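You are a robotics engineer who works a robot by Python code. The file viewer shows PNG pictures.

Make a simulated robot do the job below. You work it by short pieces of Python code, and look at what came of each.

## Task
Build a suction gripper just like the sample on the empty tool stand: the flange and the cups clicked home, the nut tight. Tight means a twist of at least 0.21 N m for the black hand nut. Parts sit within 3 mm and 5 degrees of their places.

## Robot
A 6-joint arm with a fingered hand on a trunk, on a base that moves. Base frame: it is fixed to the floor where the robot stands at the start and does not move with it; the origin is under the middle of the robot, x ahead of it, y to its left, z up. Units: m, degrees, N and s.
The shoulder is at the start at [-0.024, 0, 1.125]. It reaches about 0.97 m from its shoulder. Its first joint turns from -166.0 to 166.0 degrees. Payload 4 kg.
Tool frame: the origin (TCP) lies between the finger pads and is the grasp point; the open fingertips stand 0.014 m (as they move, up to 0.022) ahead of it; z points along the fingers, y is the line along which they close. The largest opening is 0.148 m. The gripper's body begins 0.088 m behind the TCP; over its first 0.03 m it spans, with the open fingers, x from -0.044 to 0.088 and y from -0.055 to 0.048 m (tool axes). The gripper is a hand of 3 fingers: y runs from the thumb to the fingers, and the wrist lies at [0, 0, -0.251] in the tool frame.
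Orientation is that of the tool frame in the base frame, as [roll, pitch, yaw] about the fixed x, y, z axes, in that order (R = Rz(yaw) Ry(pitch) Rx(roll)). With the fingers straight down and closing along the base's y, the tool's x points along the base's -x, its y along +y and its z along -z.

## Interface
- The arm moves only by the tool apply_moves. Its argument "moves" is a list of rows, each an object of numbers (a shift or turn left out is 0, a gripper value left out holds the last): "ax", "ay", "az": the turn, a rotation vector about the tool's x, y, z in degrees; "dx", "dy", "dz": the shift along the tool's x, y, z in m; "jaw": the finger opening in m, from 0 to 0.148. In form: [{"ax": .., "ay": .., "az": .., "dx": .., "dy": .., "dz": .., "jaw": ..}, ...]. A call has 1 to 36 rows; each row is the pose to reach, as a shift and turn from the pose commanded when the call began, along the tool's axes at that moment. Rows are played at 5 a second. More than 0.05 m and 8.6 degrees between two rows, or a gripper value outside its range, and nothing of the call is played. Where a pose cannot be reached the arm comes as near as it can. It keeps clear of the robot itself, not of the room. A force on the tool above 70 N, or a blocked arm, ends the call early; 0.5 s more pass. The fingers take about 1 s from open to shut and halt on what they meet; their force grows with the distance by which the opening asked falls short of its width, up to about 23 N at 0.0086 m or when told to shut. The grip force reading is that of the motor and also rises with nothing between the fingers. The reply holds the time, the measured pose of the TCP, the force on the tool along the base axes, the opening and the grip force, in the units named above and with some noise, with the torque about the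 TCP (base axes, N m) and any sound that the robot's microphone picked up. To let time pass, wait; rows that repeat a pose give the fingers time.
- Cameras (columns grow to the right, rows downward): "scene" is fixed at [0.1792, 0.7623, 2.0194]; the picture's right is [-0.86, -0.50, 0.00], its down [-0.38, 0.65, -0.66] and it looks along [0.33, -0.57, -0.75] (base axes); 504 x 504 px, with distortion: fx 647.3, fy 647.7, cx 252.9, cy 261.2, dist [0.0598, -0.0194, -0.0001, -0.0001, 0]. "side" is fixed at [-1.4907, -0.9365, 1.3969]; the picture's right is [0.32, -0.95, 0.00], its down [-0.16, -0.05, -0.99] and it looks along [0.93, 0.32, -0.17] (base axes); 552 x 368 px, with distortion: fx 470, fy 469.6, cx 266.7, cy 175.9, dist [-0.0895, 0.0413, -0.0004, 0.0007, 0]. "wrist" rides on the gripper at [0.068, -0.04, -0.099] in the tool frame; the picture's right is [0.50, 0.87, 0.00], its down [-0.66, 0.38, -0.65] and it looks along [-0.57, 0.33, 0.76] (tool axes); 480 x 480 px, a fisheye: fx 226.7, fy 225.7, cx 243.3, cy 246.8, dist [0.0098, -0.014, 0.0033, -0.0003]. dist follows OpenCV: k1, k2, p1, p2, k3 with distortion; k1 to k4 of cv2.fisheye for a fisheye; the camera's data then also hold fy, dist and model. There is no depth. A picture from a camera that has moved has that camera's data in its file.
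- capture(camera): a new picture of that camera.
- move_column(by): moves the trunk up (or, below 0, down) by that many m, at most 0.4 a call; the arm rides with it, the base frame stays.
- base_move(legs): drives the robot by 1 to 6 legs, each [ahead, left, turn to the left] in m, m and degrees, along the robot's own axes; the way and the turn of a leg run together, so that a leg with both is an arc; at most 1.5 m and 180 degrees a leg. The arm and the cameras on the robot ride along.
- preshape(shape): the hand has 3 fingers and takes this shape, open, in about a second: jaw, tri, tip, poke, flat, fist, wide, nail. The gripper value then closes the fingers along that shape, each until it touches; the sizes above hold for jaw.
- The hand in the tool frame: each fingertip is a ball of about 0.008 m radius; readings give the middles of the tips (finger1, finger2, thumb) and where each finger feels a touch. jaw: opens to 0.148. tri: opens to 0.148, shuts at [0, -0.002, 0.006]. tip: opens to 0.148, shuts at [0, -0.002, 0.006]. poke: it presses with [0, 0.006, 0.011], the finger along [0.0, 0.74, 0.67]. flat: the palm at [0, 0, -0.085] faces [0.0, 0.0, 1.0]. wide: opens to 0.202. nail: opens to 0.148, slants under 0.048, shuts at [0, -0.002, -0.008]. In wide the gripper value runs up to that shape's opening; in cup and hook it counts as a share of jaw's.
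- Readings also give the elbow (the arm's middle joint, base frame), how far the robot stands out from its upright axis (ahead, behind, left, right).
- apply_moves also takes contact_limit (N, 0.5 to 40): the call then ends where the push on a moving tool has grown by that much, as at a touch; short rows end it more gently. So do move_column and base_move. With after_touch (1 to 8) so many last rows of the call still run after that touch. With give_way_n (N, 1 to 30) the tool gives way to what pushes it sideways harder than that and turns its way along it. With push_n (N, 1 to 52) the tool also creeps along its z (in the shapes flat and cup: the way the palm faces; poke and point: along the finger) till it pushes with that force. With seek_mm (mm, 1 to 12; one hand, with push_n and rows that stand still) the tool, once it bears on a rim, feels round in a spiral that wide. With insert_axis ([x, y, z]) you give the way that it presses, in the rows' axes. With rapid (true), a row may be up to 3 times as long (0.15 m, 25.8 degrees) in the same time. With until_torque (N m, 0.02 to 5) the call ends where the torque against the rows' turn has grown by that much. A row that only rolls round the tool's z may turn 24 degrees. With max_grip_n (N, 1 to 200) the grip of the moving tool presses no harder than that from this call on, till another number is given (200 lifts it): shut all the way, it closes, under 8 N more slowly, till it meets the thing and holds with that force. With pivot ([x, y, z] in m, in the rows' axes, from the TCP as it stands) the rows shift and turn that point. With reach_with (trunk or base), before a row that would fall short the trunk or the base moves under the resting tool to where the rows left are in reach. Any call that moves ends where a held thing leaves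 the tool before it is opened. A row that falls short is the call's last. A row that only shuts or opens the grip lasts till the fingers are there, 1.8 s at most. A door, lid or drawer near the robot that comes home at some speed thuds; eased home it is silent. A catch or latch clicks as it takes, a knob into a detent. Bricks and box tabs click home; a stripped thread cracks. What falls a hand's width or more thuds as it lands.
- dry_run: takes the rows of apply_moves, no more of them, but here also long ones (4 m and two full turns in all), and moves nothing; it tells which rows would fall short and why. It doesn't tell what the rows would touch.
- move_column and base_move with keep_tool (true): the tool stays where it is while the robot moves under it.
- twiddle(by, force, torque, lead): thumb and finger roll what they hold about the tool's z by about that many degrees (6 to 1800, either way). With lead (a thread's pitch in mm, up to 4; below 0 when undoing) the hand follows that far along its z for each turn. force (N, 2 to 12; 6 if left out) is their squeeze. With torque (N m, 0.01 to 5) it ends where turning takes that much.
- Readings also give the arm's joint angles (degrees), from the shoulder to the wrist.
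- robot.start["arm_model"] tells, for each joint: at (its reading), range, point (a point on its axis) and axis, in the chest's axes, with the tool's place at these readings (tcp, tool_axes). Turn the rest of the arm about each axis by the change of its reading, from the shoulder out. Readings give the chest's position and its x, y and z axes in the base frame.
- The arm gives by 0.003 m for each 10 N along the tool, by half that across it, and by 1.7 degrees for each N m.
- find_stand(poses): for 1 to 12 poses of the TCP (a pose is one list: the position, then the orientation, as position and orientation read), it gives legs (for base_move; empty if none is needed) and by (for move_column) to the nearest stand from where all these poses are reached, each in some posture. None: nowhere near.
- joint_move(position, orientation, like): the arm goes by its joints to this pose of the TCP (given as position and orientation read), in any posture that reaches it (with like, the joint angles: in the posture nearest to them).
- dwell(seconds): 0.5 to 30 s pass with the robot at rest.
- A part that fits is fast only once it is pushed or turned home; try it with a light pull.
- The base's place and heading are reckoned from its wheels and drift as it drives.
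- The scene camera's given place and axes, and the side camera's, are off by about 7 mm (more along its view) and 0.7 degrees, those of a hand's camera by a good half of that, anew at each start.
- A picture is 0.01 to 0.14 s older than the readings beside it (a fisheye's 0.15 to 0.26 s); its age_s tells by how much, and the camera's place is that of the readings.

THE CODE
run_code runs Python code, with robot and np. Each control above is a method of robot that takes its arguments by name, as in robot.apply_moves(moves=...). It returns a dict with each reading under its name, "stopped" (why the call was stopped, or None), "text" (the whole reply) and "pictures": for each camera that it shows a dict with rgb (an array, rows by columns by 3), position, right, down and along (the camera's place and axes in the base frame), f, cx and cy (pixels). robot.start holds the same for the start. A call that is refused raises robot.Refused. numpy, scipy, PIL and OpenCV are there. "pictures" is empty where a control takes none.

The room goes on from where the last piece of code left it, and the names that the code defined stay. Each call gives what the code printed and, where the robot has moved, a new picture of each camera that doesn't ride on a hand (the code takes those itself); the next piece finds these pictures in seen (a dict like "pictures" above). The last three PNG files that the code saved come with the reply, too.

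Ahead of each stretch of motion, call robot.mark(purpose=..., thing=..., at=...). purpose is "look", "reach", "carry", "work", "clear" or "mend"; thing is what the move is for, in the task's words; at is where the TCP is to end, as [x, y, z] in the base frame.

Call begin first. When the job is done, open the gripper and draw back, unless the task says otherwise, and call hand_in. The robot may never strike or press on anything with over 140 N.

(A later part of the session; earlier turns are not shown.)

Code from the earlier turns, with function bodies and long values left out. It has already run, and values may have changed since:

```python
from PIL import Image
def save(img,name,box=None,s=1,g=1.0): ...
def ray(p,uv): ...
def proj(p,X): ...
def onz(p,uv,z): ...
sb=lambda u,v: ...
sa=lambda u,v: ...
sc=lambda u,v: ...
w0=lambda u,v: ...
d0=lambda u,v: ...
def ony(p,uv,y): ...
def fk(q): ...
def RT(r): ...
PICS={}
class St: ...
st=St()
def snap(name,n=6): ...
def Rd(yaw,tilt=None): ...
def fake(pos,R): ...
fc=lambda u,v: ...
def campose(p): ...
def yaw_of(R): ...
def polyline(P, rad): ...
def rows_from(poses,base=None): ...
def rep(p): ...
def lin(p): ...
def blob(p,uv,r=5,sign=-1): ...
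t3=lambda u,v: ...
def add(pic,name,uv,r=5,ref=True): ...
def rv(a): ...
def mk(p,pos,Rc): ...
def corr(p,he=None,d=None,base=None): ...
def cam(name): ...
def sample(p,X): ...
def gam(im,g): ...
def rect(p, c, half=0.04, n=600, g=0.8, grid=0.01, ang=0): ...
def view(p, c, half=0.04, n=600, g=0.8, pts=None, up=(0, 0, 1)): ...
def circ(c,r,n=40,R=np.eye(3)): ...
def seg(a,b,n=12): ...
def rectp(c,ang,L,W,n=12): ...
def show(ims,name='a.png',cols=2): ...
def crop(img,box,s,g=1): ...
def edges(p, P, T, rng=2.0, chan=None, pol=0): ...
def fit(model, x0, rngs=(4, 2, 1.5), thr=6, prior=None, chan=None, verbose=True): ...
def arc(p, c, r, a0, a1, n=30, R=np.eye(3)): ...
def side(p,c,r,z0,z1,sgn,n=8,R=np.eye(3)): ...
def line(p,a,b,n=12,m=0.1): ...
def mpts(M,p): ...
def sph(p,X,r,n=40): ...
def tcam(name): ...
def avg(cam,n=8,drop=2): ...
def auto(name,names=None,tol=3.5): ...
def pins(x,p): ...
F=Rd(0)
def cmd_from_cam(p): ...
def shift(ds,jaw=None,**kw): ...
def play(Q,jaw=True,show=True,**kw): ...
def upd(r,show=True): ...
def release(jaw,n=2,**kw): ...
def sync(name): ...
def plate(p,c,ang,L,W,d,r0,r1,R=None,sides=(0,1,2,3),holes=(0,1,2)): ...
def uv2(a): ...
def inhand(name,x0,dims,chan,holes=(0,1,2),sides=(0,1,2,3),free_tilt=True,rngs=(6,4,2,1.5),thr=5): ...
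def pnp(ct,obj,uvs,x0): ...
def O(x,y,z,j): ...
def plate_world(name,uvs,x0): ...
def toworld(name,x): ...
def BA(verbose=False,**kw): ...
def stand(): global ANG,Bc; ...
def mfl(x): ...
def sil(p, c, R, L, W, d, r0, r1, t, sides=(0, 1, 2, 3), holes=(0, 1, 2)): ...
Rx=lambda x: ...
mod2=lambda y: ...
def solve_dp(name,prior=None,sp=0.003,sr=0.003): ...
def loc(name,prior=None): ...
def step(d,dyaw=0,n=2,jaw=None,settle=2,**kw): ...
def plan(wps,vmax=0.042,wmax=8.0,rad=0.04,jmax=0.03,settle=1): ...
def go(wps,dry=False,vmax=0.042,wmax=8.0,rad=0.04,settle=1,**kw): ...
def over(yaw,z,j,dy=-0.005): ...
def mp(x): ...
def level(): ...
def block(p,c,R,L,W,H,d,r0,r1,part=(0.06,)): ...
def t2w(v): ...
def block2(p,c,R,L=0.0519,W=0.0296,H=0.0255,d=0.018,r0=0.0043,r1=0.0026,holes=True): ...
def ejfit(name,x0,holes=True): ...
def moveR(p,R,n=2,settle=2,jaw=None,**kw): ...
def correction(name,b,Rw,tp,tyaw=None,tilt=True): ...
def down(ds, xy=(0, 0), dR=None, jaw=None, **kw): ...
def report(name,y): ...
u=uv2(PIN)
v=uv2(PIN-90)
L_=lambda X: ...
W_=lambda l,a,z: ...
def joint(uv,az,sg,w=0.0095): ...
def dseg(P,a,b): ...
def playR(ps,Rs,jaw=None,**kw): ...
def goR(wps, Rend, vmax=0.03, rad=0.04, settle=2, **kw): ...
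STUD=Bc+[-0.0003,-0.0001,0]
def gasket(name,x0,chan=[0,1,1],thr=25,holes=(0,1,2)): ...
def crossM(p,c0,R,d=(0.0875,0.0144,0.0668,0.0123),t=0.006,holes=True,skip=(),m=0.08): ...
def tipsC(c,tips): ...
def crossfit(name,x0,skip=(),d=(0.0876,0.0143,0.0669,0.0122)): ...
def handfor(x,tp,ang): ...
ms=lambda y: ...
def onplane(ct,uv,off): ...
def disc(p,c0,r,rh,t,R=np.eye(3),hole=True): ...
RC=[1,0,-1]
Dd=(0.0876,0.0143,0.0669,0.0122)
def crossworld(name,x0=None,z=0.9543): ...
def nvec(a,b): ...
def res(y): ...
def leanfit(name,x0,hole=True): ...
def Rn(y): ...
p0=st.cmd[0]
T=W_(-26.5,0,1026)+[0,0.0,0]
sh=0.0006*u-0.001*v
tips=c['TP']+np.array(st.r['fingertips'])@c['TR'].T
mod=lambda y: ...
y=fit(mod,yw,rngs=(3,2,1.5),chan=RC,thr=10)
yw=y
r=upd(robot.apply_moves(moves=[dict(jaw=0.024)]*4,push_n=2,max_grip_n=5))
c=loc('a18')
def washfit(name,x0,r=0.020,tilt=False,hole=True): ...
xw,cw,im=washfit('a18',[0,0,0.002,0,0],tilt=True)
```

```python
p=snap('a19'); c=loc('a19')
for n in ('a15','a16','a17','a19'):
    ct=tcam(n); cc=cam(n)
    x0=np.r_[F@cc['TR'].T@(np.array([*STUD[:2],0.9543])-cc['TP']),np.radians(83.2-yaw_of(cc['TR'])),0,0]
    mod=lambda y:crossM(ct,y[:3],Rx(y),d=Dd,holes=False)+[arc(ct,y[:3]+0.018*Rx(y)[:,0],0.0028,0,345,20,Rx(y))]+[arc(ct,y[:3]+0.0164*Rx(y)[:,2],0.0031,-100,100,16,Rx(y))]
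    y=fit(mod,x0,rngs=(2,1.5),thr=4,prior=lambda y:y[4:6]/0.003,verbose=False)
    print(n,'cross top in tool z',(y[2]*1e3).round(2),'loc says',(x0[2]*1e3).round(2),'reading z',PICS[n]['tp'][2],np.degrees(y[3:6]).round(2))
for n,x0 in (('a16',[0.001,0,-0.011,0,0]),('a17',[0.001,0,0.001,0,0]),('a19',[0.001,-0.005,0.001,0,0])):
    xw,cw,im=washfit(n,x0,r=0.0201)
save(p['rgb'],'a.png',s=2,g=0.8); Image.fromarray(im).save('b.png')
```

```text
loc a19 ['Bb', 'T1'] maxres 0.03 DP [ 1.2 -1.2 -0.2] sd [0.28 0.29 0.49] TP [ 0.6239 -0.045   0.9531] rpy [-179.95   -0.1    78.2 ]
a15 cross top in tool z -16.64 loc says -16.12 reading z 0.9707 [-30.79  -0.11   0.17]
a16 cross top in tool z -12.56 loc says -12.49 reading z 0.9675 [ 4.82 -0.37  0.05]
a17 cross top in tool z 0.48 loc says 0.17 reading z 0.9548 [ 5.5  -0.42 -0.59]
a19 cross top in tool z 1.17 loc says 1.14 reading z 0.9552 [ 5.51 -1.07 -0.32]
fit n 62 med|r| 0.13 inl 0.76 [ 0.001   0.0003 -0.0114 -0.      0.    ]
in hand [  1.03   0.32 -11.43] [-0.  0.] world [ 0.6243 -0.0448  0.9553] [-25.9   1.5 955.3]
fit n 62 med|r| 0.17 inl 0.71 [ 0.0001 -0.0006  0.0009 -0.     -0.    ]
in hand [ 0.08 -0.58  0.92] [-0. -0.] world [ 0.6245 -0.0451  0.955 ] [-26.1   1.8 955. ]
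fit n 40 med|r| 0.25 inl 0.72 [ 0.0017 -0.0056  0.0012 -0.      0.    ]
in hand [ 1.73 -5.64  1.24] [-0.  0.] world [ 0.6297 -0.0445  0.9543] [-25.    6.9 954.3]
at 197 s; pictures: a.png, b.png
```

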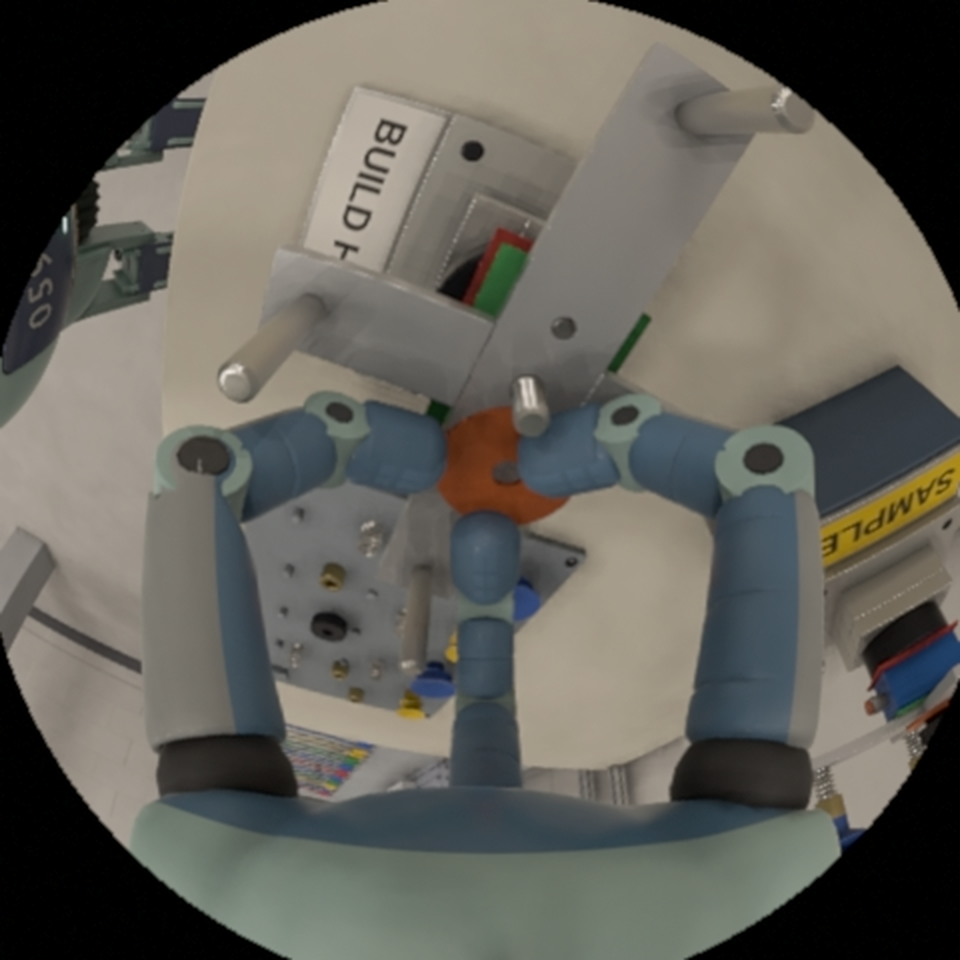

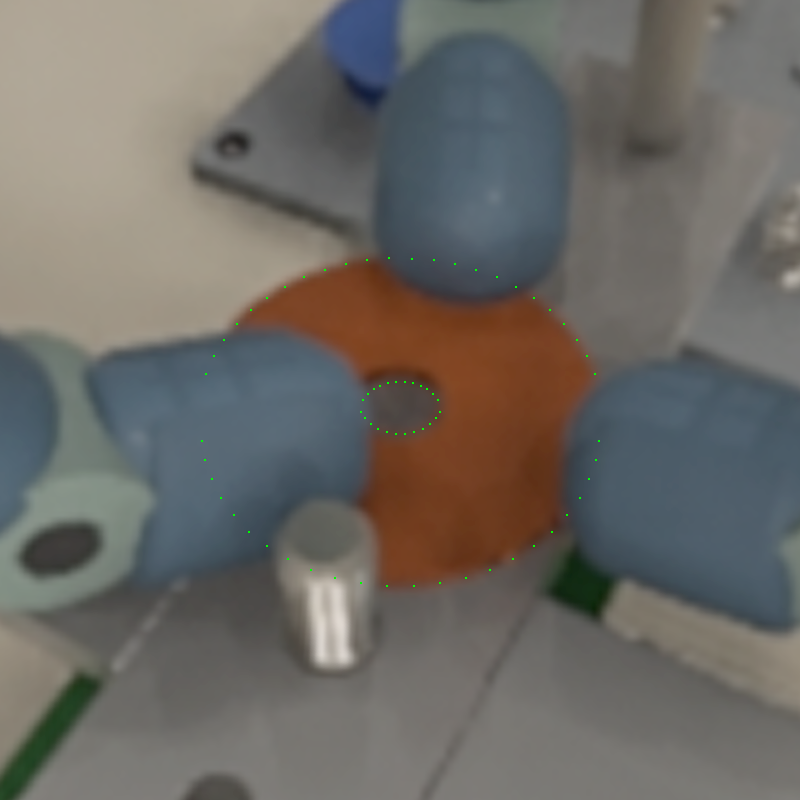

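```python
robot.mark(purpose='mend',thing='orange washer',at=[float(x) for x in W_(-26,3,954)])
st.cmd=RT(st.r); pc,R0=st.cmd; sh=0.0003*u+0.0018*v
poses=[(pc+[0,0,0.002],R0,0.024),(pc+[0,0,0.004],R0,0.024),(pc+sh*0.5+[0,0,0.0045],R0,0.034),(pc+sh+[0,0,0.004],R0,0.044),(pc+sh+[0,0,0.002],R0,0.044),(pc+sh+[0,0,0.0015],R0,0.044),(pc+sh+[0,0,0.0015],R0,0.044),(pc+sh+[0,0,0.0015],R0,0.044)]
r=upd(robot.apply_moves(moves=rows_from(poses))); st.cmd=poses[-1][:2]; st.jaw=0.044
p=snap('a20'); c=loc('a20'); tips=c['TP']+np.array(st.r['fingertips'])@c['TR'].T; print([L_(t) for t in tips])
xw,cw,im=washfit('a20',[0.001,-0.003,-0.001,0,0],r=0.020); Image.fromarray(im).save('a.png')
```

```text
clock 198.5 | positi [0.6254, -0.0459, 0.9557] | orient [-179.8, 0.0, 78.0] | force [-0.8, 0.2, -0.1] | moment [0.01, -0.03, 0.0] | grippe 0.0458 | finger 0.1
    {'mean force': [0.15, 0.2, 0.24]}
loc a20 ['Bb', 'T1'] maxres 0.02 DP [ 0.9 -0.6 -1. ] sd [0.29 0.29 0.49] TP [ 0.6256 -0.0455  0.9546] rpy [-179.91   -0.06   78.17]
[array([ -2.5,  20.1, 962.2]), array([-53.4,  15.6, 961.9]), array([-24.4, -27.4, 963.2])]
fit n 57 med|r| 0.16 inl 0.65 [ 0.0028 -0.0034  0.0012  0.      0.    ]
in hand [ 2.79 -3.44  1.22] [0. 0.] world [ 0.6295 -0.0435  0.9558] [-24.    6.6 955.8]
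at 199 s; pictures: scene, side, a.png
```

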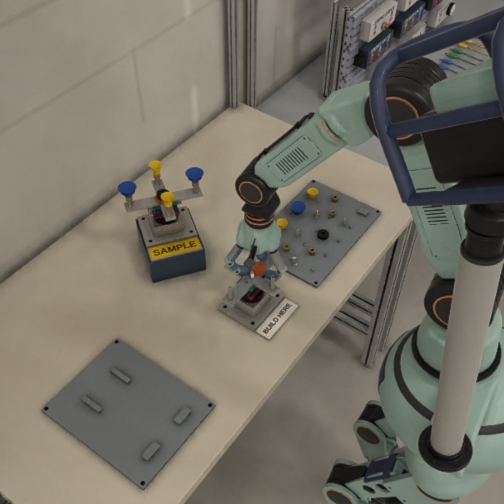

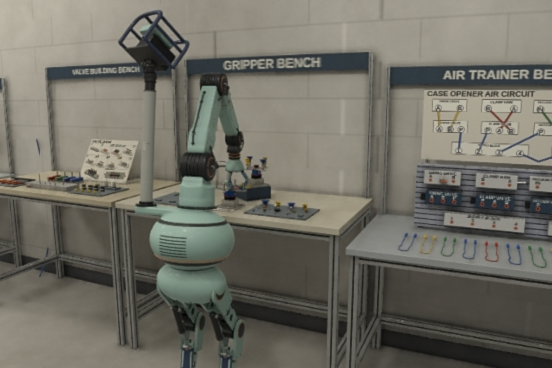

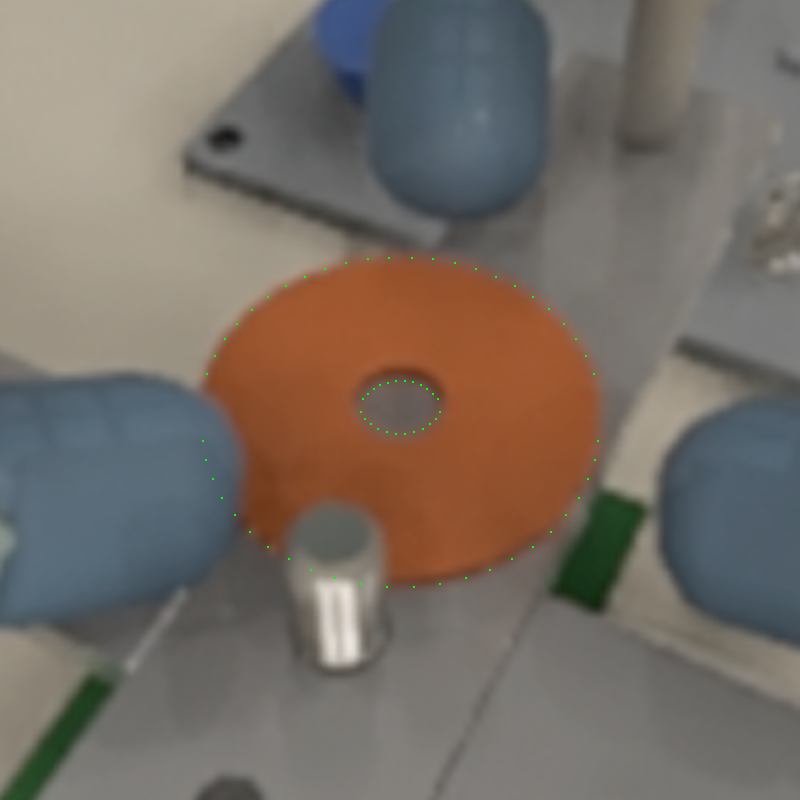

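```python
pc,R0=st.cmd; sh=0.0008*u
poses=[(pc+sh,R0,None)]*8
r=upd(robot.apply_moves(moves=rows_from(poses),push_n=3)); print(r['fingertips'])
p=snap('a21'); c=loc('a21'); tips=c['TP']+np.array(st.r['fingertips'])@c['TR'].T; print([L_(t) for t in tips])
xw,cw,im=washfit('a21',xw+[0,0,0.001,0,0],r=0.020); Image.fromarray(im).save('a.png')
```

```text
clock 200.3 | positi [0.6264, -0.0438, 0.954] | orient [-179.9, 0.0, 78.0] | force [-0.1, 0.6, 2.0] | moment [0.04, 0.02, 0.03] | grippe 0.0468 | finger 0.1
    {'mean force': [0.31, 0.06, 2.53], 'touch': [[0.0211, 0.013, 0.0004], [-0.0239, 0.0108, -0.0005], None]}
[[0.0255, 0.0148, -0.0076], [-0.0256, 0.0153, -0.0074], [-0.0009, -0.0304, -0.0086]]
loc a21 ['Bb', 'T1'] maxres 0.02 DP [-0.4  0.7 -1.4] sd [0.28 0.28 0.49] TP [ 0.6263 -0.0438  0.9526] rpy [-179.99    0.02   78.15]
[array([ -0.7,  20.7, 960.2]), array([-51.6,  16.2, 960. ]), array([-22.6, -26.9, 961.2])]
fit n 57 med|r| 0.22 inl 0.72 [ 0.0009 -0.0031  0.0025  0.      0.    ]
in hand [ 0.92 -3.14  2.55] [0. 0.] world [ 0.6296 -0.0435  0.9552] [-24.    6.7 955.2]
at 201 s; pictures: scene, side, a.png
```

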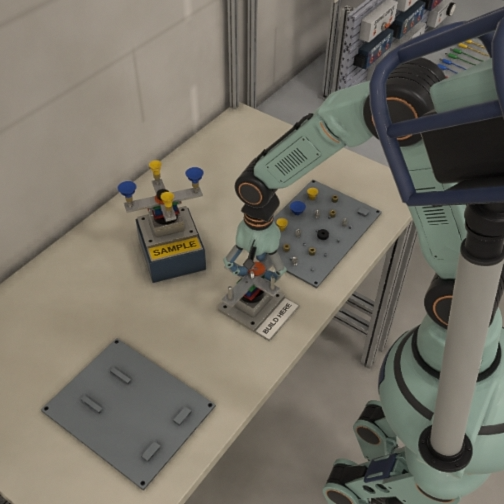

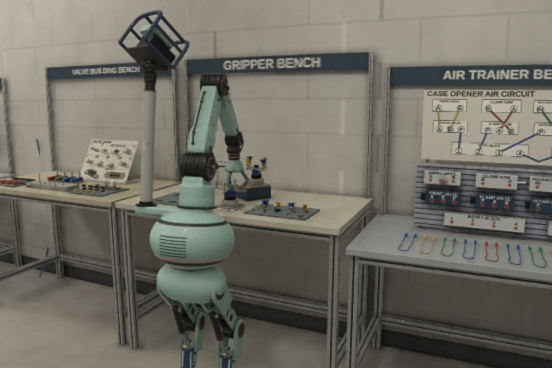

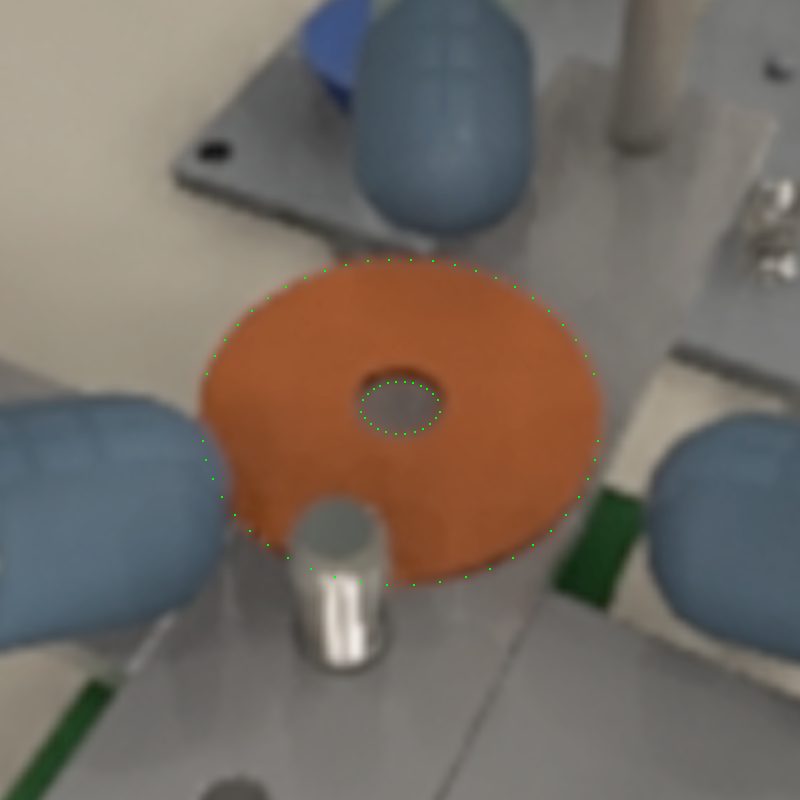

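```python
r=upd(robot.apply_moves(moves=[dict(jaw=0.025)]*3,push_n=3,max_grip_n=5)); st.jaw=0.025; print(r['fingertips'])
p=snap('a22'); c=loc('a22')
xw,cw,im=washfit('a22',[0,0,0.0025,0,0],tilt=True); Image.fromarray(im).save('a.png')
```

```text
clock 204.9 | positi [0.6251, -0.0439, 0.9534] | orient [-179.8, -0.1, 78.1] | force [-1.0, -0.8, 7.1] | moment [-0.01, 0.01, 0.01] | grippe 0.0242 | finger 0.4
    {'mean force': [-0.76, -0.57, 5.53]}
[[0.0175, 0.0095, -0.0089], [-0.0173, 0.0104, -0.0091], [0.0, -0.0201, -0.0086]]
loc a22 ['Bb', 'T1'] maxres 0.03 DP [ 0.   0.8 -0.1] sd [0.28 0.28 0.49] TP [ 0.6255 -0.0441  0.9515] rpy [-179.9    -0.11   78.19]
fit n 8 med|r| 0.06 inl 1.0 [ 0.0249  0.0182  0.0306 -0.1509 -0.0022]
in hand [24.92 18.17 30.63] [-8.6 -0.1] world [ 0.6129 -0.0161  0.9822] [  1.4 -13.  982.2]
at 205 s; pictures: scene, side, a.png
```

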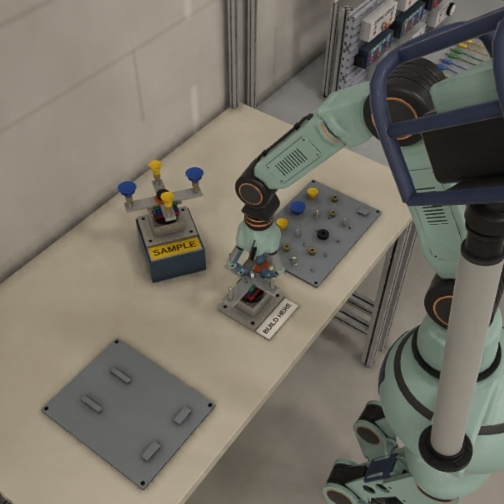

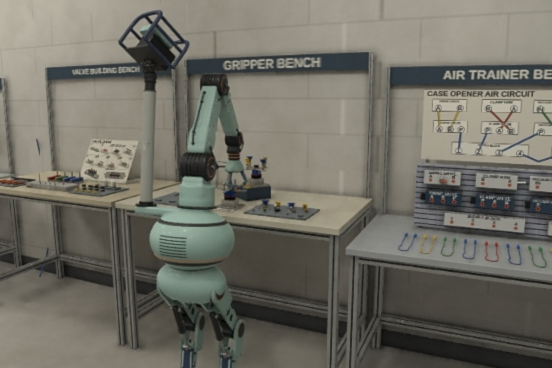

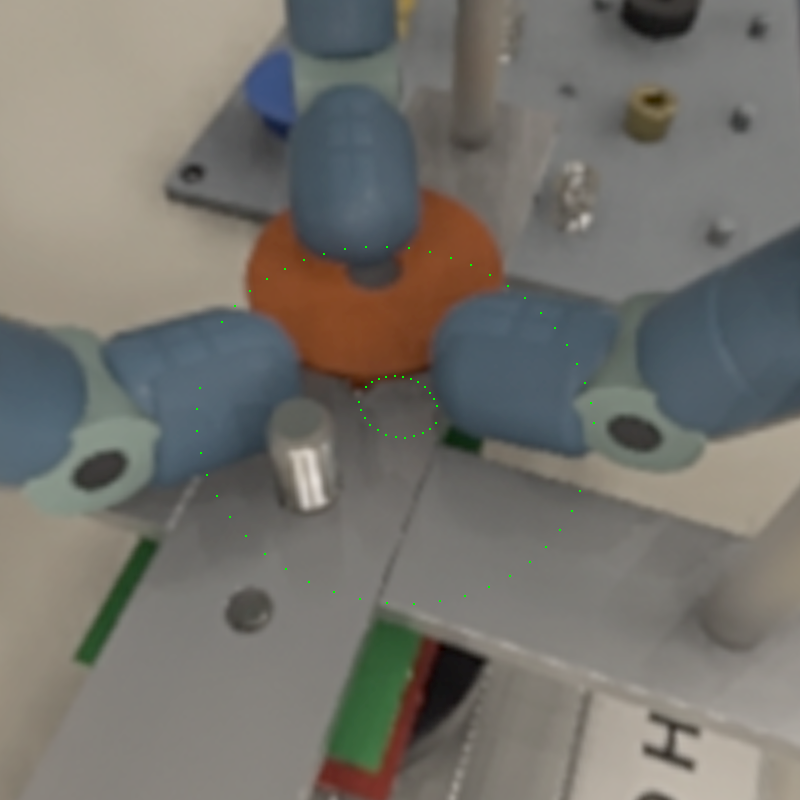

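```python
p=snap('a23'); c=loc('a23')
ims=[]
for n in ('a16','a21','a23'):
    cc=cam(n)
    mod=lambda y:crossM(cc,y[:3],Rx(y),d=Dd,holes=False)+[arc(cc,y[:3]+0.018*Rx(y)[:,0],0.0028,0,345,20,Rx(y))]
    y=fit(mod,[*STUD[:2],0.9543,np.radians(83.2),0,0],rngs=(3,2,1.5),thr=4,verbose=False)
    print(n,L_(y[:3]),np.degrees(y[3:6]).round(2))
    ims.append(view(cc,[*STUD[:2],0.9543],0.09,700,0.7,mpts(crossM(cc,[*STUD[:2],0.9543],rv([0,0,np.radians(83.3)]),d=Dd),cc)))
mod=lambda y:disc(c,[y[0],y[1],0.9560],0.02,0.0042,0.0021,hole=False)
y=fit(mod,W_(-38,8,0)[:2],rngs=(6,4,2,1.5),chan=RC,thr=10); print(L_(np.r_[y[:2],0.956]),L_(c['TP']))
ims.append(view(c,W_(-30,0,956),0.05,700,0.7,mpts(mod(y),c))); show(ims)
tips=c['TP']+np.array(st.r['fingertips'])@c['TR'].T; print([L_(t) for t in tips])
```

```text
loc a23 ['Bb', 'T1'] maxres 0.03 DP [ 0.1  0.8 -0.1] sd [0.28 0.28 0.49] TP [ 0.6255 -0.0441  0.9515] rpy [-179.9    -0.11   78.19]
a16 [  0.3  -0.4 955.5] [82.95 -1.51 -1.55]
a21 [  0.7  -0.3 954.1] [83.35  0.34 -0.51]
a23 [  0.5   0.3 954. ] [84.42  0.26 -0.89]
fit n 25 med|r| 0.19 inl 0.8 [ 0.6266 -0.0567]
[-37.5   5.1 956. ] [-25.1   2.7 951.5]
[array([ -8.6,  13.8, 960.4]), array([-43.3,  11.3, 960.6]), array([-23.2, -17.3, 960.1])]
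at 205 s; pictures: a.png
```

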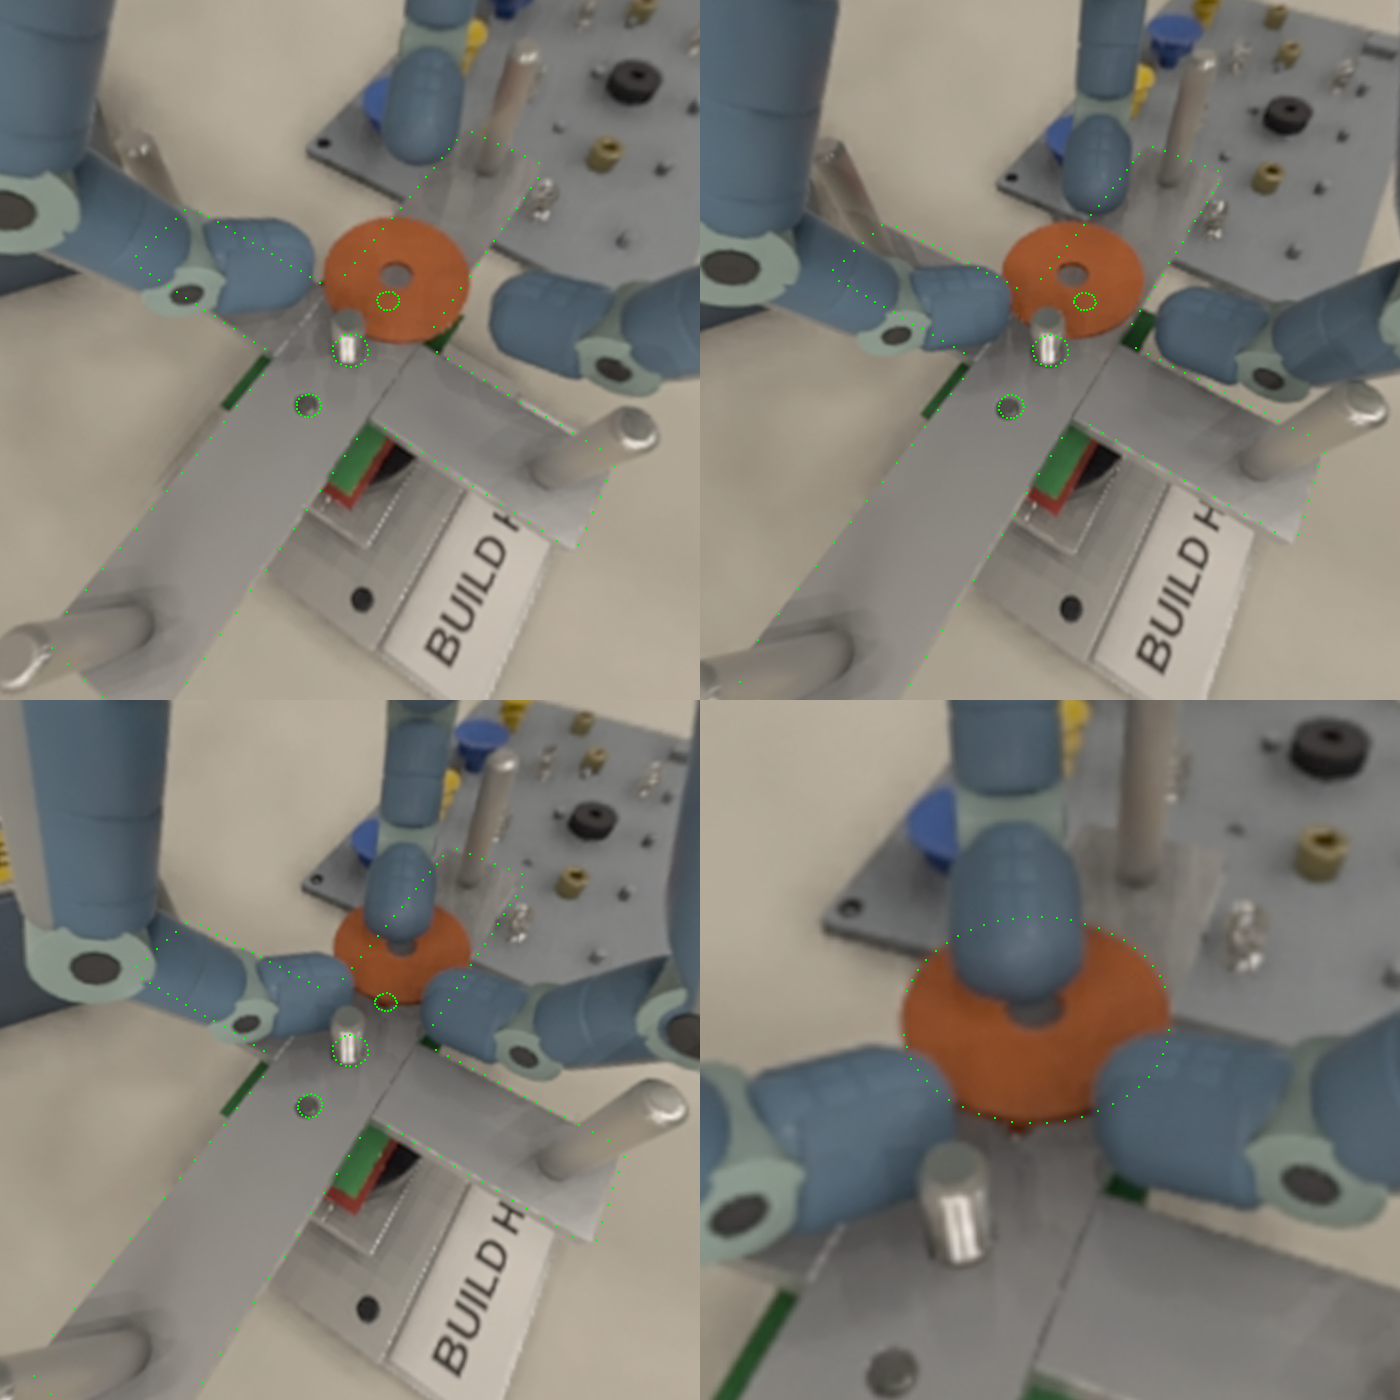

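```python
robot.mark(purpose='mend',thing='orange washer',at=[float(x) for x in W_(-37.5,4.3,954)])
pr,R0=RT(st.r); st.cmd=(pr+[0,0,-0.0015],R0)   # commanded pose lies a little deeper than the reading while pressing
sh=-0.0124*u+0.0015*v; R1=rv([0,0,np.radians(5.6)])@R0; Rm=rv([0,0,np.radians(2.8)])@R0; pc=st.cmd[0]
poses=[(pc+[0,0,0.003],R0,0.025),(pc+[0,0,0.007],R0,0.025),(pc+[0,0,0.009],R0,0.025),(pc+sh*0.5+[0,0,0.0095],Rm,0.034),(pc+sh+[0,0,0.009],R1,0.043),(pc+sh+[0,0,0.0075],R1,0.043)]+[(pc+sh+[0,0,0.007],R1,0.043)]*3
r=upd(robot.apply_moves(moves=rows_from(poses),max_grip_n=2)); st.cmd=poses[-1][:2]; st.jaw=0.043; st.yaw=yaw_of(R1)
p=snap('a24'); c=loc('a24'); tips=c['TP']+np.array(st.r['fingertips'])@c['TR'].T; print([L_(t) for t in tips],L_(c['TP']))
xw,cw,im=washfit('a24',[0.0,0.0,-0.001,0,0],r=0.020); Image.fromarray(im).save('a.png')
```

```text
clock 206.8 | positi [0.6247, -0.0562, 0.9581] | orient [179.9, -0.1, 83.8] | force [0.3, -0.5, -0.2] | moment [0.0, -0.03, 0.0] | grippe 0.0458 | finger 0.2
    {'mean force': [-0.15, 0.13, -0.12]}
loc a24 ['Ba', 'Bb', 'T1'] maxres 0.10 DP [ 0.6  0.4 -0.1] sd [0.25 0.27 0.28] TP [ 0.6252 -0.0559  0.9569] rpy [179.82  -0.03  83.75]
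[array([-11.2,  19. , 964.6]), array([-60.6,  18.5, 964.3]), array([-37.1, -26.7, 963.6])] [-36.8   3.6 956.9]
fit n 14 med|r| 0.35 inl 0.71 [ 0.0041  0.0034  0.0041 -0.      0.    ]
in hand [4.11 3.37 4.08] [-0.  0.] world [ 0.6223 -0.0514  0.9609] [-32.7   0.2 960.9]
at 207 s; pictures: scene, side, a.png
```

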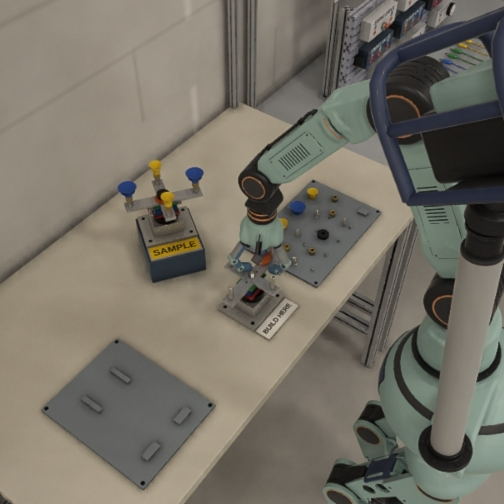

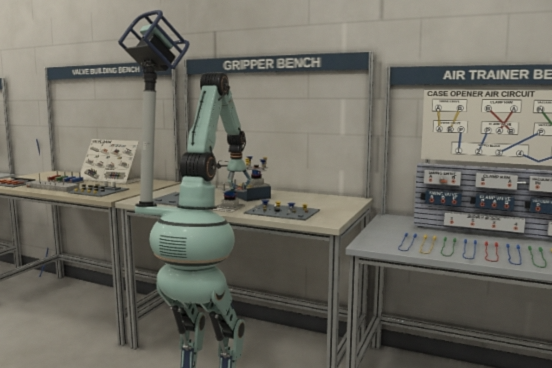

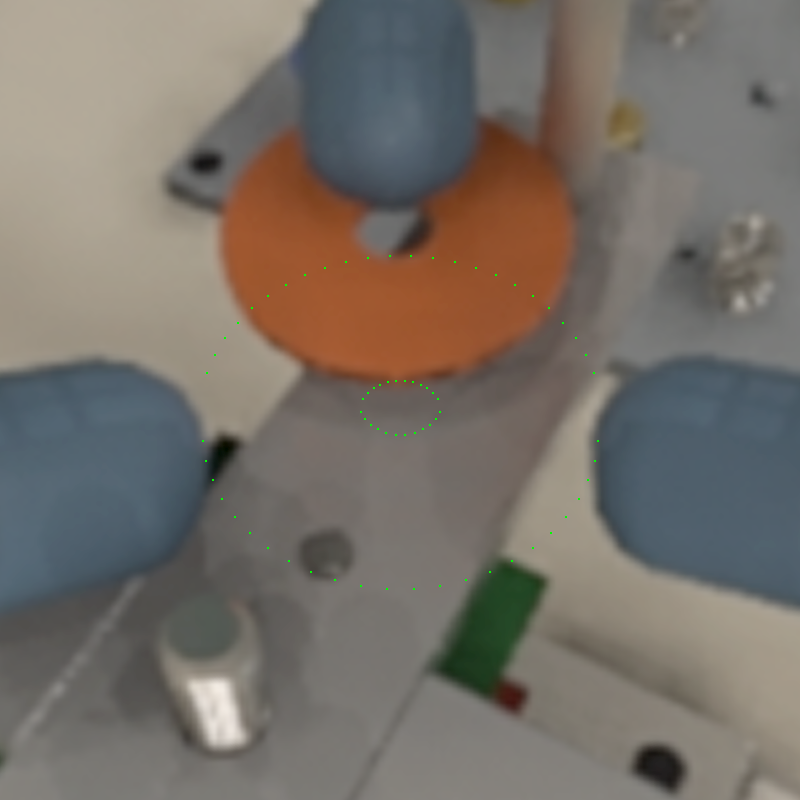

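```python
p=snap('a25'); c=loc('a25'); print(st.r['text'])
best=[]
for z0 in (956.4,959,962):
  for tl,az in ((2,0),(10,-60),(10,120),(10,30)):
    d=ray(c,proj(tcam('a24'),np.array([0,0,0.])) ); 
    _=view(tcam('a24'),xw[:3],0.04,800,0.7); X=onz(c,view.back(393,229),z0/1e3)
    mod=lambda y:disc(c,y[:3],0.020,0.0042,0.0021,rv([y[3],y[4],0]),True)
    y=fit(mod,np.r_[X,np.radians(tl)*uv2(az)[:2]],rngs=(4,3,2,1.5),chan=RC,thr=10,verbose=False); n=rv([y[3],y[4],0])[:,2]
    print(L_(y[:3]),np.degrees(np.arccos(n[2])).round(1),np.degrees(np.arctan2(n[1],n[0])).round(0))
yl=y
s=avg('scene',8); sd=avg('side',8)
show([view(c,y[:3],0.035,720,0.7,mpts(mod(y),c)),crop(s['rgb'],(235,238,295,298),12,0.8),crop(sd['rgb'],(210,165,255,210),16,0.8)],cols=3)
```

```text
loc a25 ['Ba', 'Bb', 'T1'] maxres 0.10 DP [ 0.6  0.4 -0.1] sd [0.25 0.27 0.28] TP [ 0.6252 -0.0559  0.9569] rpy [179.82  -0.03  83.75]
clock: 206.8
position: [0.6247, -0.0562, 0.9581]
orientation: [179.9, -0.1, 83.8]
force: [0.3, -0.5, -0.2]
mean force: [-0.15, 0.13, -0.12]
moment: [0.0, -0.03, 0.0]
gripper_width: 0.0458
finger_force: 0.2
shape: nail
fingertips: [[0.0256, 0.0154, -0.0077], [-0.0238, 0.0149, -0.0074], [-0.0003, -0.0303, -0.0068]]
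joint angles: [-0.5, 13.8, 0.0, 121.1, 0.0, 37.5, 6.5]
elbow: [0.3874, -0.0576, 1.4615]
joints allow a turn about the tool's z of: [160.0, -180.0]
trunk travel left (down, up): [-0.275, 0.042]
robot x, y, heading: [0.2342, -0.0571, -0.2]
stands out: [0.442, 0.278, 0.361, 0.26]
chest position: [0.1823, -0.0587, 1.1293]
chest axes: [[0.9912, -0.0043, -0.1322], [0.0043, 1.0, 0.0], [0.1322, -0.0006, 0.9912]]
[-55.3  13.2 959.9] 4.9 98.0
[-55.2  13.1 960. ] 4.7 97.0
[-55.2  13.1 959.9] 4.8 97.0
[-55.2  13.1 960. ] 4.8 97.0
[-55.3  13.1 959.9] 4.8 97.0
[-55.2  13.1 959.9] 4.8 98.0
[-55.3  13.1 959.9] 4.9 98.0
[-55.3  13.1 959.9] 4.9 99.0
[-55.2  13.1 959.9] 4.8 98.0
[-55.2  13.1 959.9] 4.8 97.0
[-55.3  13.2 959.9] 4.9 98.0
[-55.3  13.1 959.9] 4.8 97.0
at 207 s; pictures: none, as the robot has not moved
```

```python
show([view(c,yl[:3],0.035,720,0.7,mpts(mod(yl),c)),crop(s['rgb'],(235,238,295,298),12,0.8),crop(sd['rgb'],(210,165,255,210),16,0.8),view(cam('a23'),W_(-37.5,5.1,956),0.035,720,0.7)],'b.png',cols=2)
```

```text
at 207 s; pictures: b.png
```

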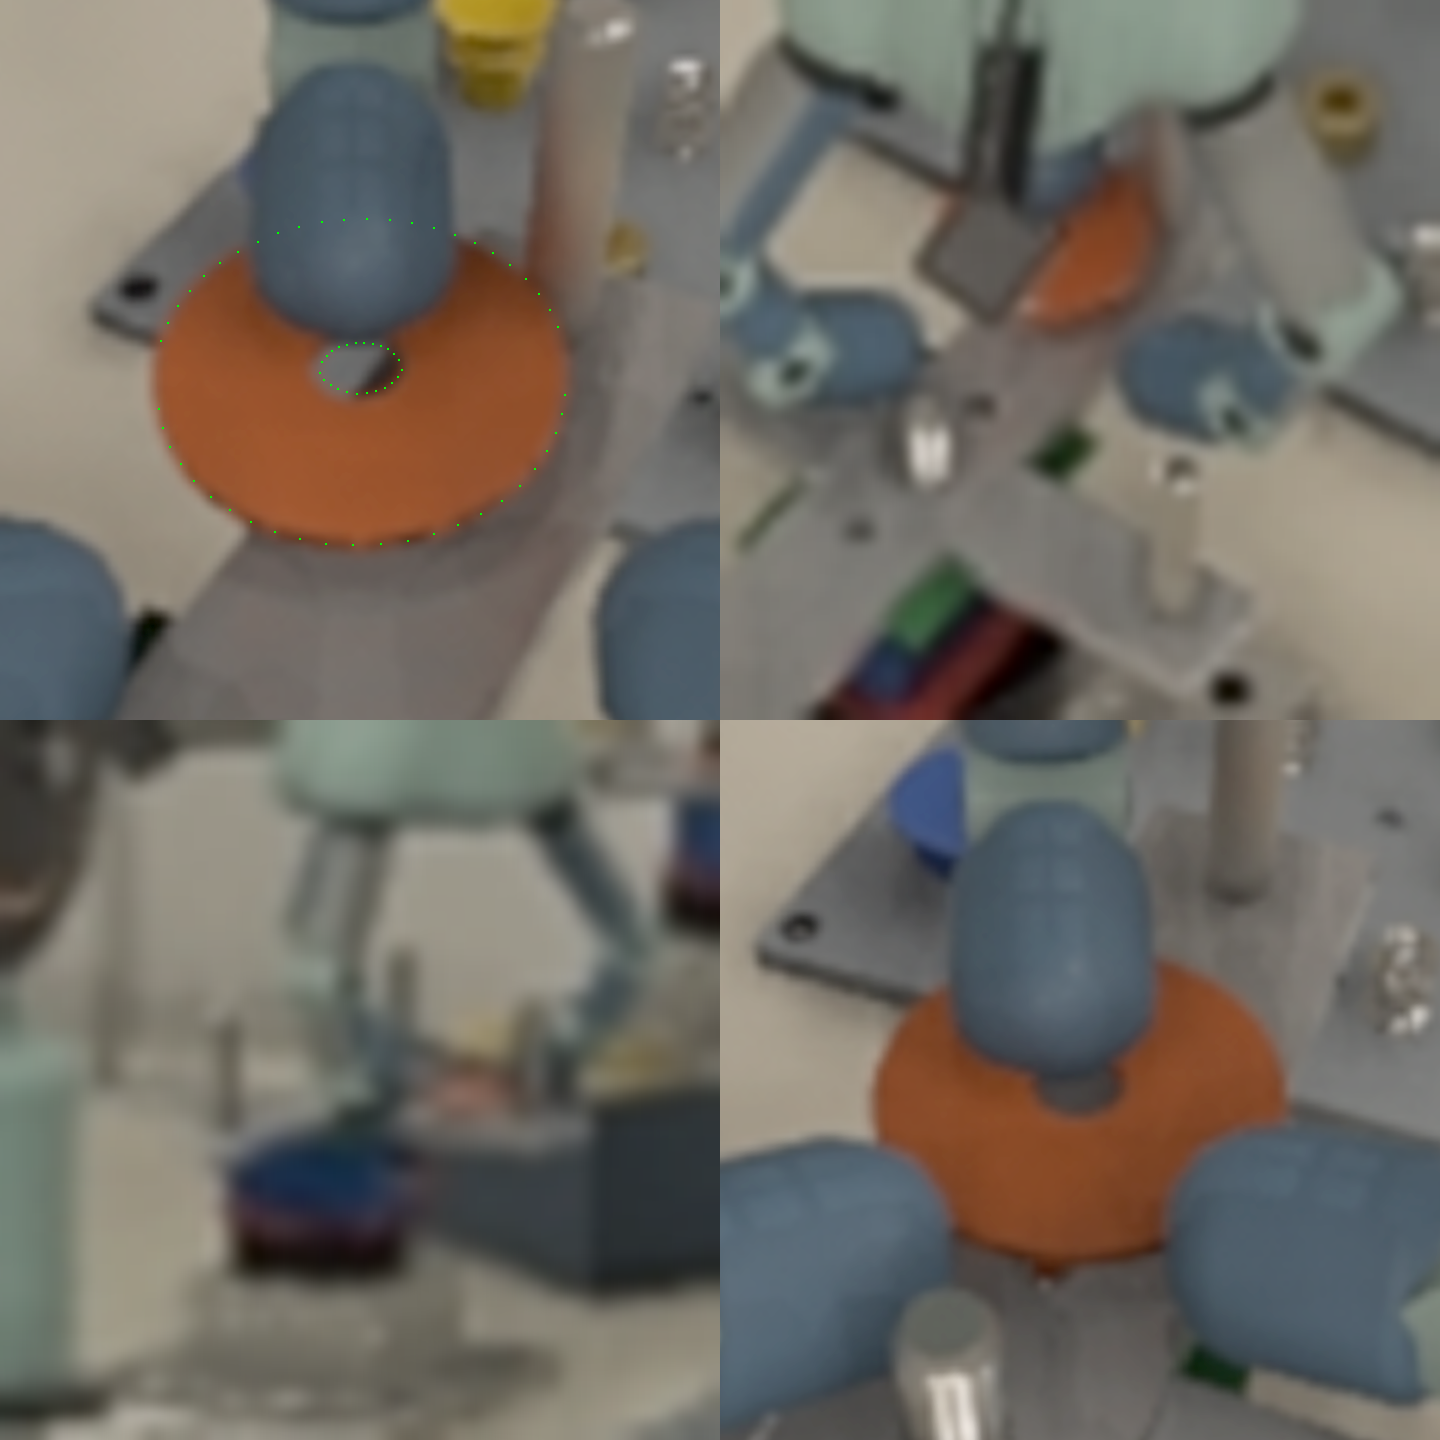

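```python
robot.mark(purpose='mend',thing='orange washer',at=[float(x) for x in W_(-39,-7,957)])
la=lambda l,a:(l*u+a*v)/1e3
pc,R0=st.cmd
way=[(2,-2),(3.6,-4.5),(3.6,-5.9)]+[(3.2-0.77*s_,-6.2-0.63*s_) for s_ in (1,2.5,4,5.5,6.5,7,7,7)]
poses=[(pc+la(*w),R0,None) for w in way]
r=upd(robot.apply_moves(moves=rows_from(poses),contact_limit=6)); st.cmd=RT(r) if r['stopped'] else poses[-1][:2]
p=snap('a26'); c=loc('a26'); tips=c['TP']+np.array(st.r['fingertips'])@c['TR'].T; print([L_(t) for t in tips],L_(c['TP']))
def hangfit(name,X,t0=(0,0),rngs=(5,3,2,1.5)):
    c=cam(name); mod=lambda y:disc(c,y[:3],0.020,0.0042,0.0021,rv([y[3],y[4],0]),True)
    y=fit(mod,np.r_[X,t0],rngs=rngs,chan=RC,thr=10); n=rv([y[3],y[4],0])[:,2]
    print('washer',L_(y[:3]),'tilt',np.degrees(np.arccos(n[2])).round(1),'az',np.degrees(np.arctan2(n[1],n[0])).round(0))
    return y,view(c,y[:3],0.035,900,0.7,mpts(mod(y),c))
yl,im=hangfit('a26',W_(-52,7,959.9),yl[3:5]); Image.fromarray(im).save('a.png')
```

```text
clock 209.2 | positi [0.6161, -0.0584, 0.9582] | orient [179.9, -0.1, 83.8] | force [0.4, 0.4, 0.4] | moment [-0.02, 0.01, -0.03] | grippe 0.0419 | finger 0.0
    {'mean force': [0.21, 0.33, 0.22]}
loc a26 ['Ba', 'Bb', 'T1'] maxres 0.03 DP [-1.3 -0.8 -0.2] sd [0.23 0.25 0.27] TP [ 0.6155 -0.0577  0.9573] rpy [-179.98   -0.09   83.73]
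[array([-14. ,   9.6, 965.1]), array([-65.9,   9.3, 965.5]), array([-39.9, -36.1, 964.1])] [-39.6  -5.8 957.3]
fit n 61 med|r| 0.13 inl 0.77 [ 0.6303 -0.074   0.9594 -0.1186 -0.0456]
washer [-54.2  10.7 959.4] tilt 7.3 az 111.0
at 209 s; pictures: scene, side, a.png
```

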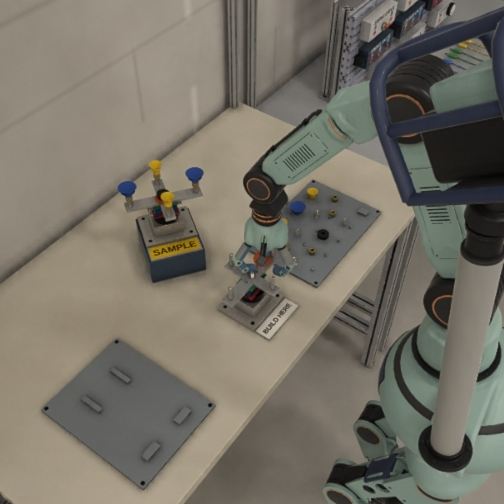

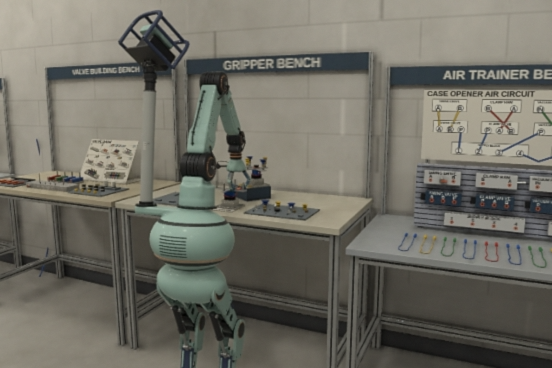

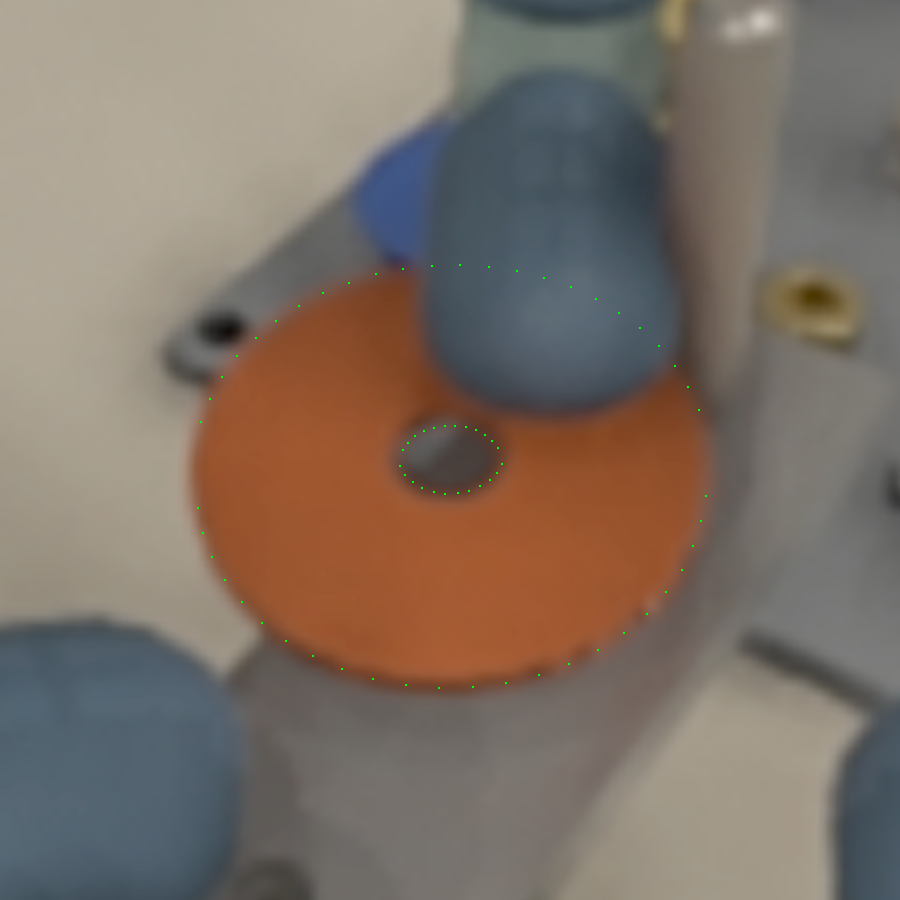

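```python
pc,R0=st.cmd
poses=[(pc+la(l_,a_)+[0,0,z_/1e3],R0,None) for l_,a_,z_ in ((0.7,0.3,0.5),(1.4,0.3,1.5),(1.8,0,3),(2,-0.5,4.5),(2,-0.8,5),(2,-0.8,5),(2,-0.8,5))]
r=upd(robot.apply_moves(moves=rows_from(poses))); st.cmd=poses[-1][:2]
p=snap('a27'); c=loc('a27'); tips=c['TP']+np.array(st.r['fingertips'])@c['TR'].T; print([L_(t) for t in tips],L_(c['TP']))
yl,im=hangfit('a27',yl[:3]+la(2,-0.8)+[0,0,0.004],yl[3:5]); Image.fromarray(im).save('a.png')
```

```text
clock 211.1 | positi [0.6131, -0.0569, 0.9642] | orient [179.9, -0.1, 83.8] | force [-0.6, 0.9, -0.5] | moment [-0.01, -0.01, 0.0] | grippe 0.0419 | finger 0.2
    {'mean force': [0.08, -0.18, 0.18]}
loc a27 ['Ba', 'Bb', 'T1'] maxres 0.14 DP [ 1.2  0.6 -0.7] sd [0.24 0.27 0.3 ] TP [ 0.6144 -0.0553  0.9621] rpy [-179.9    -0.06   83.67]
[array([-11.8,   8.3, 969.8]), array([-61.9,   8.1, 970.3]), array([-37.6, -37.4, 969. ])] [-37.4  -7.2 962.1]
fit n 63 med|r| 0.2 inl 0.7 [ 0.629  -0.0696  0.9646 -0.1266 -0.063 ]
washer [-50.    8.9 964.6] tilt 8.1 az 116.0
at 211 s; pictures: scene, side, a.png
```

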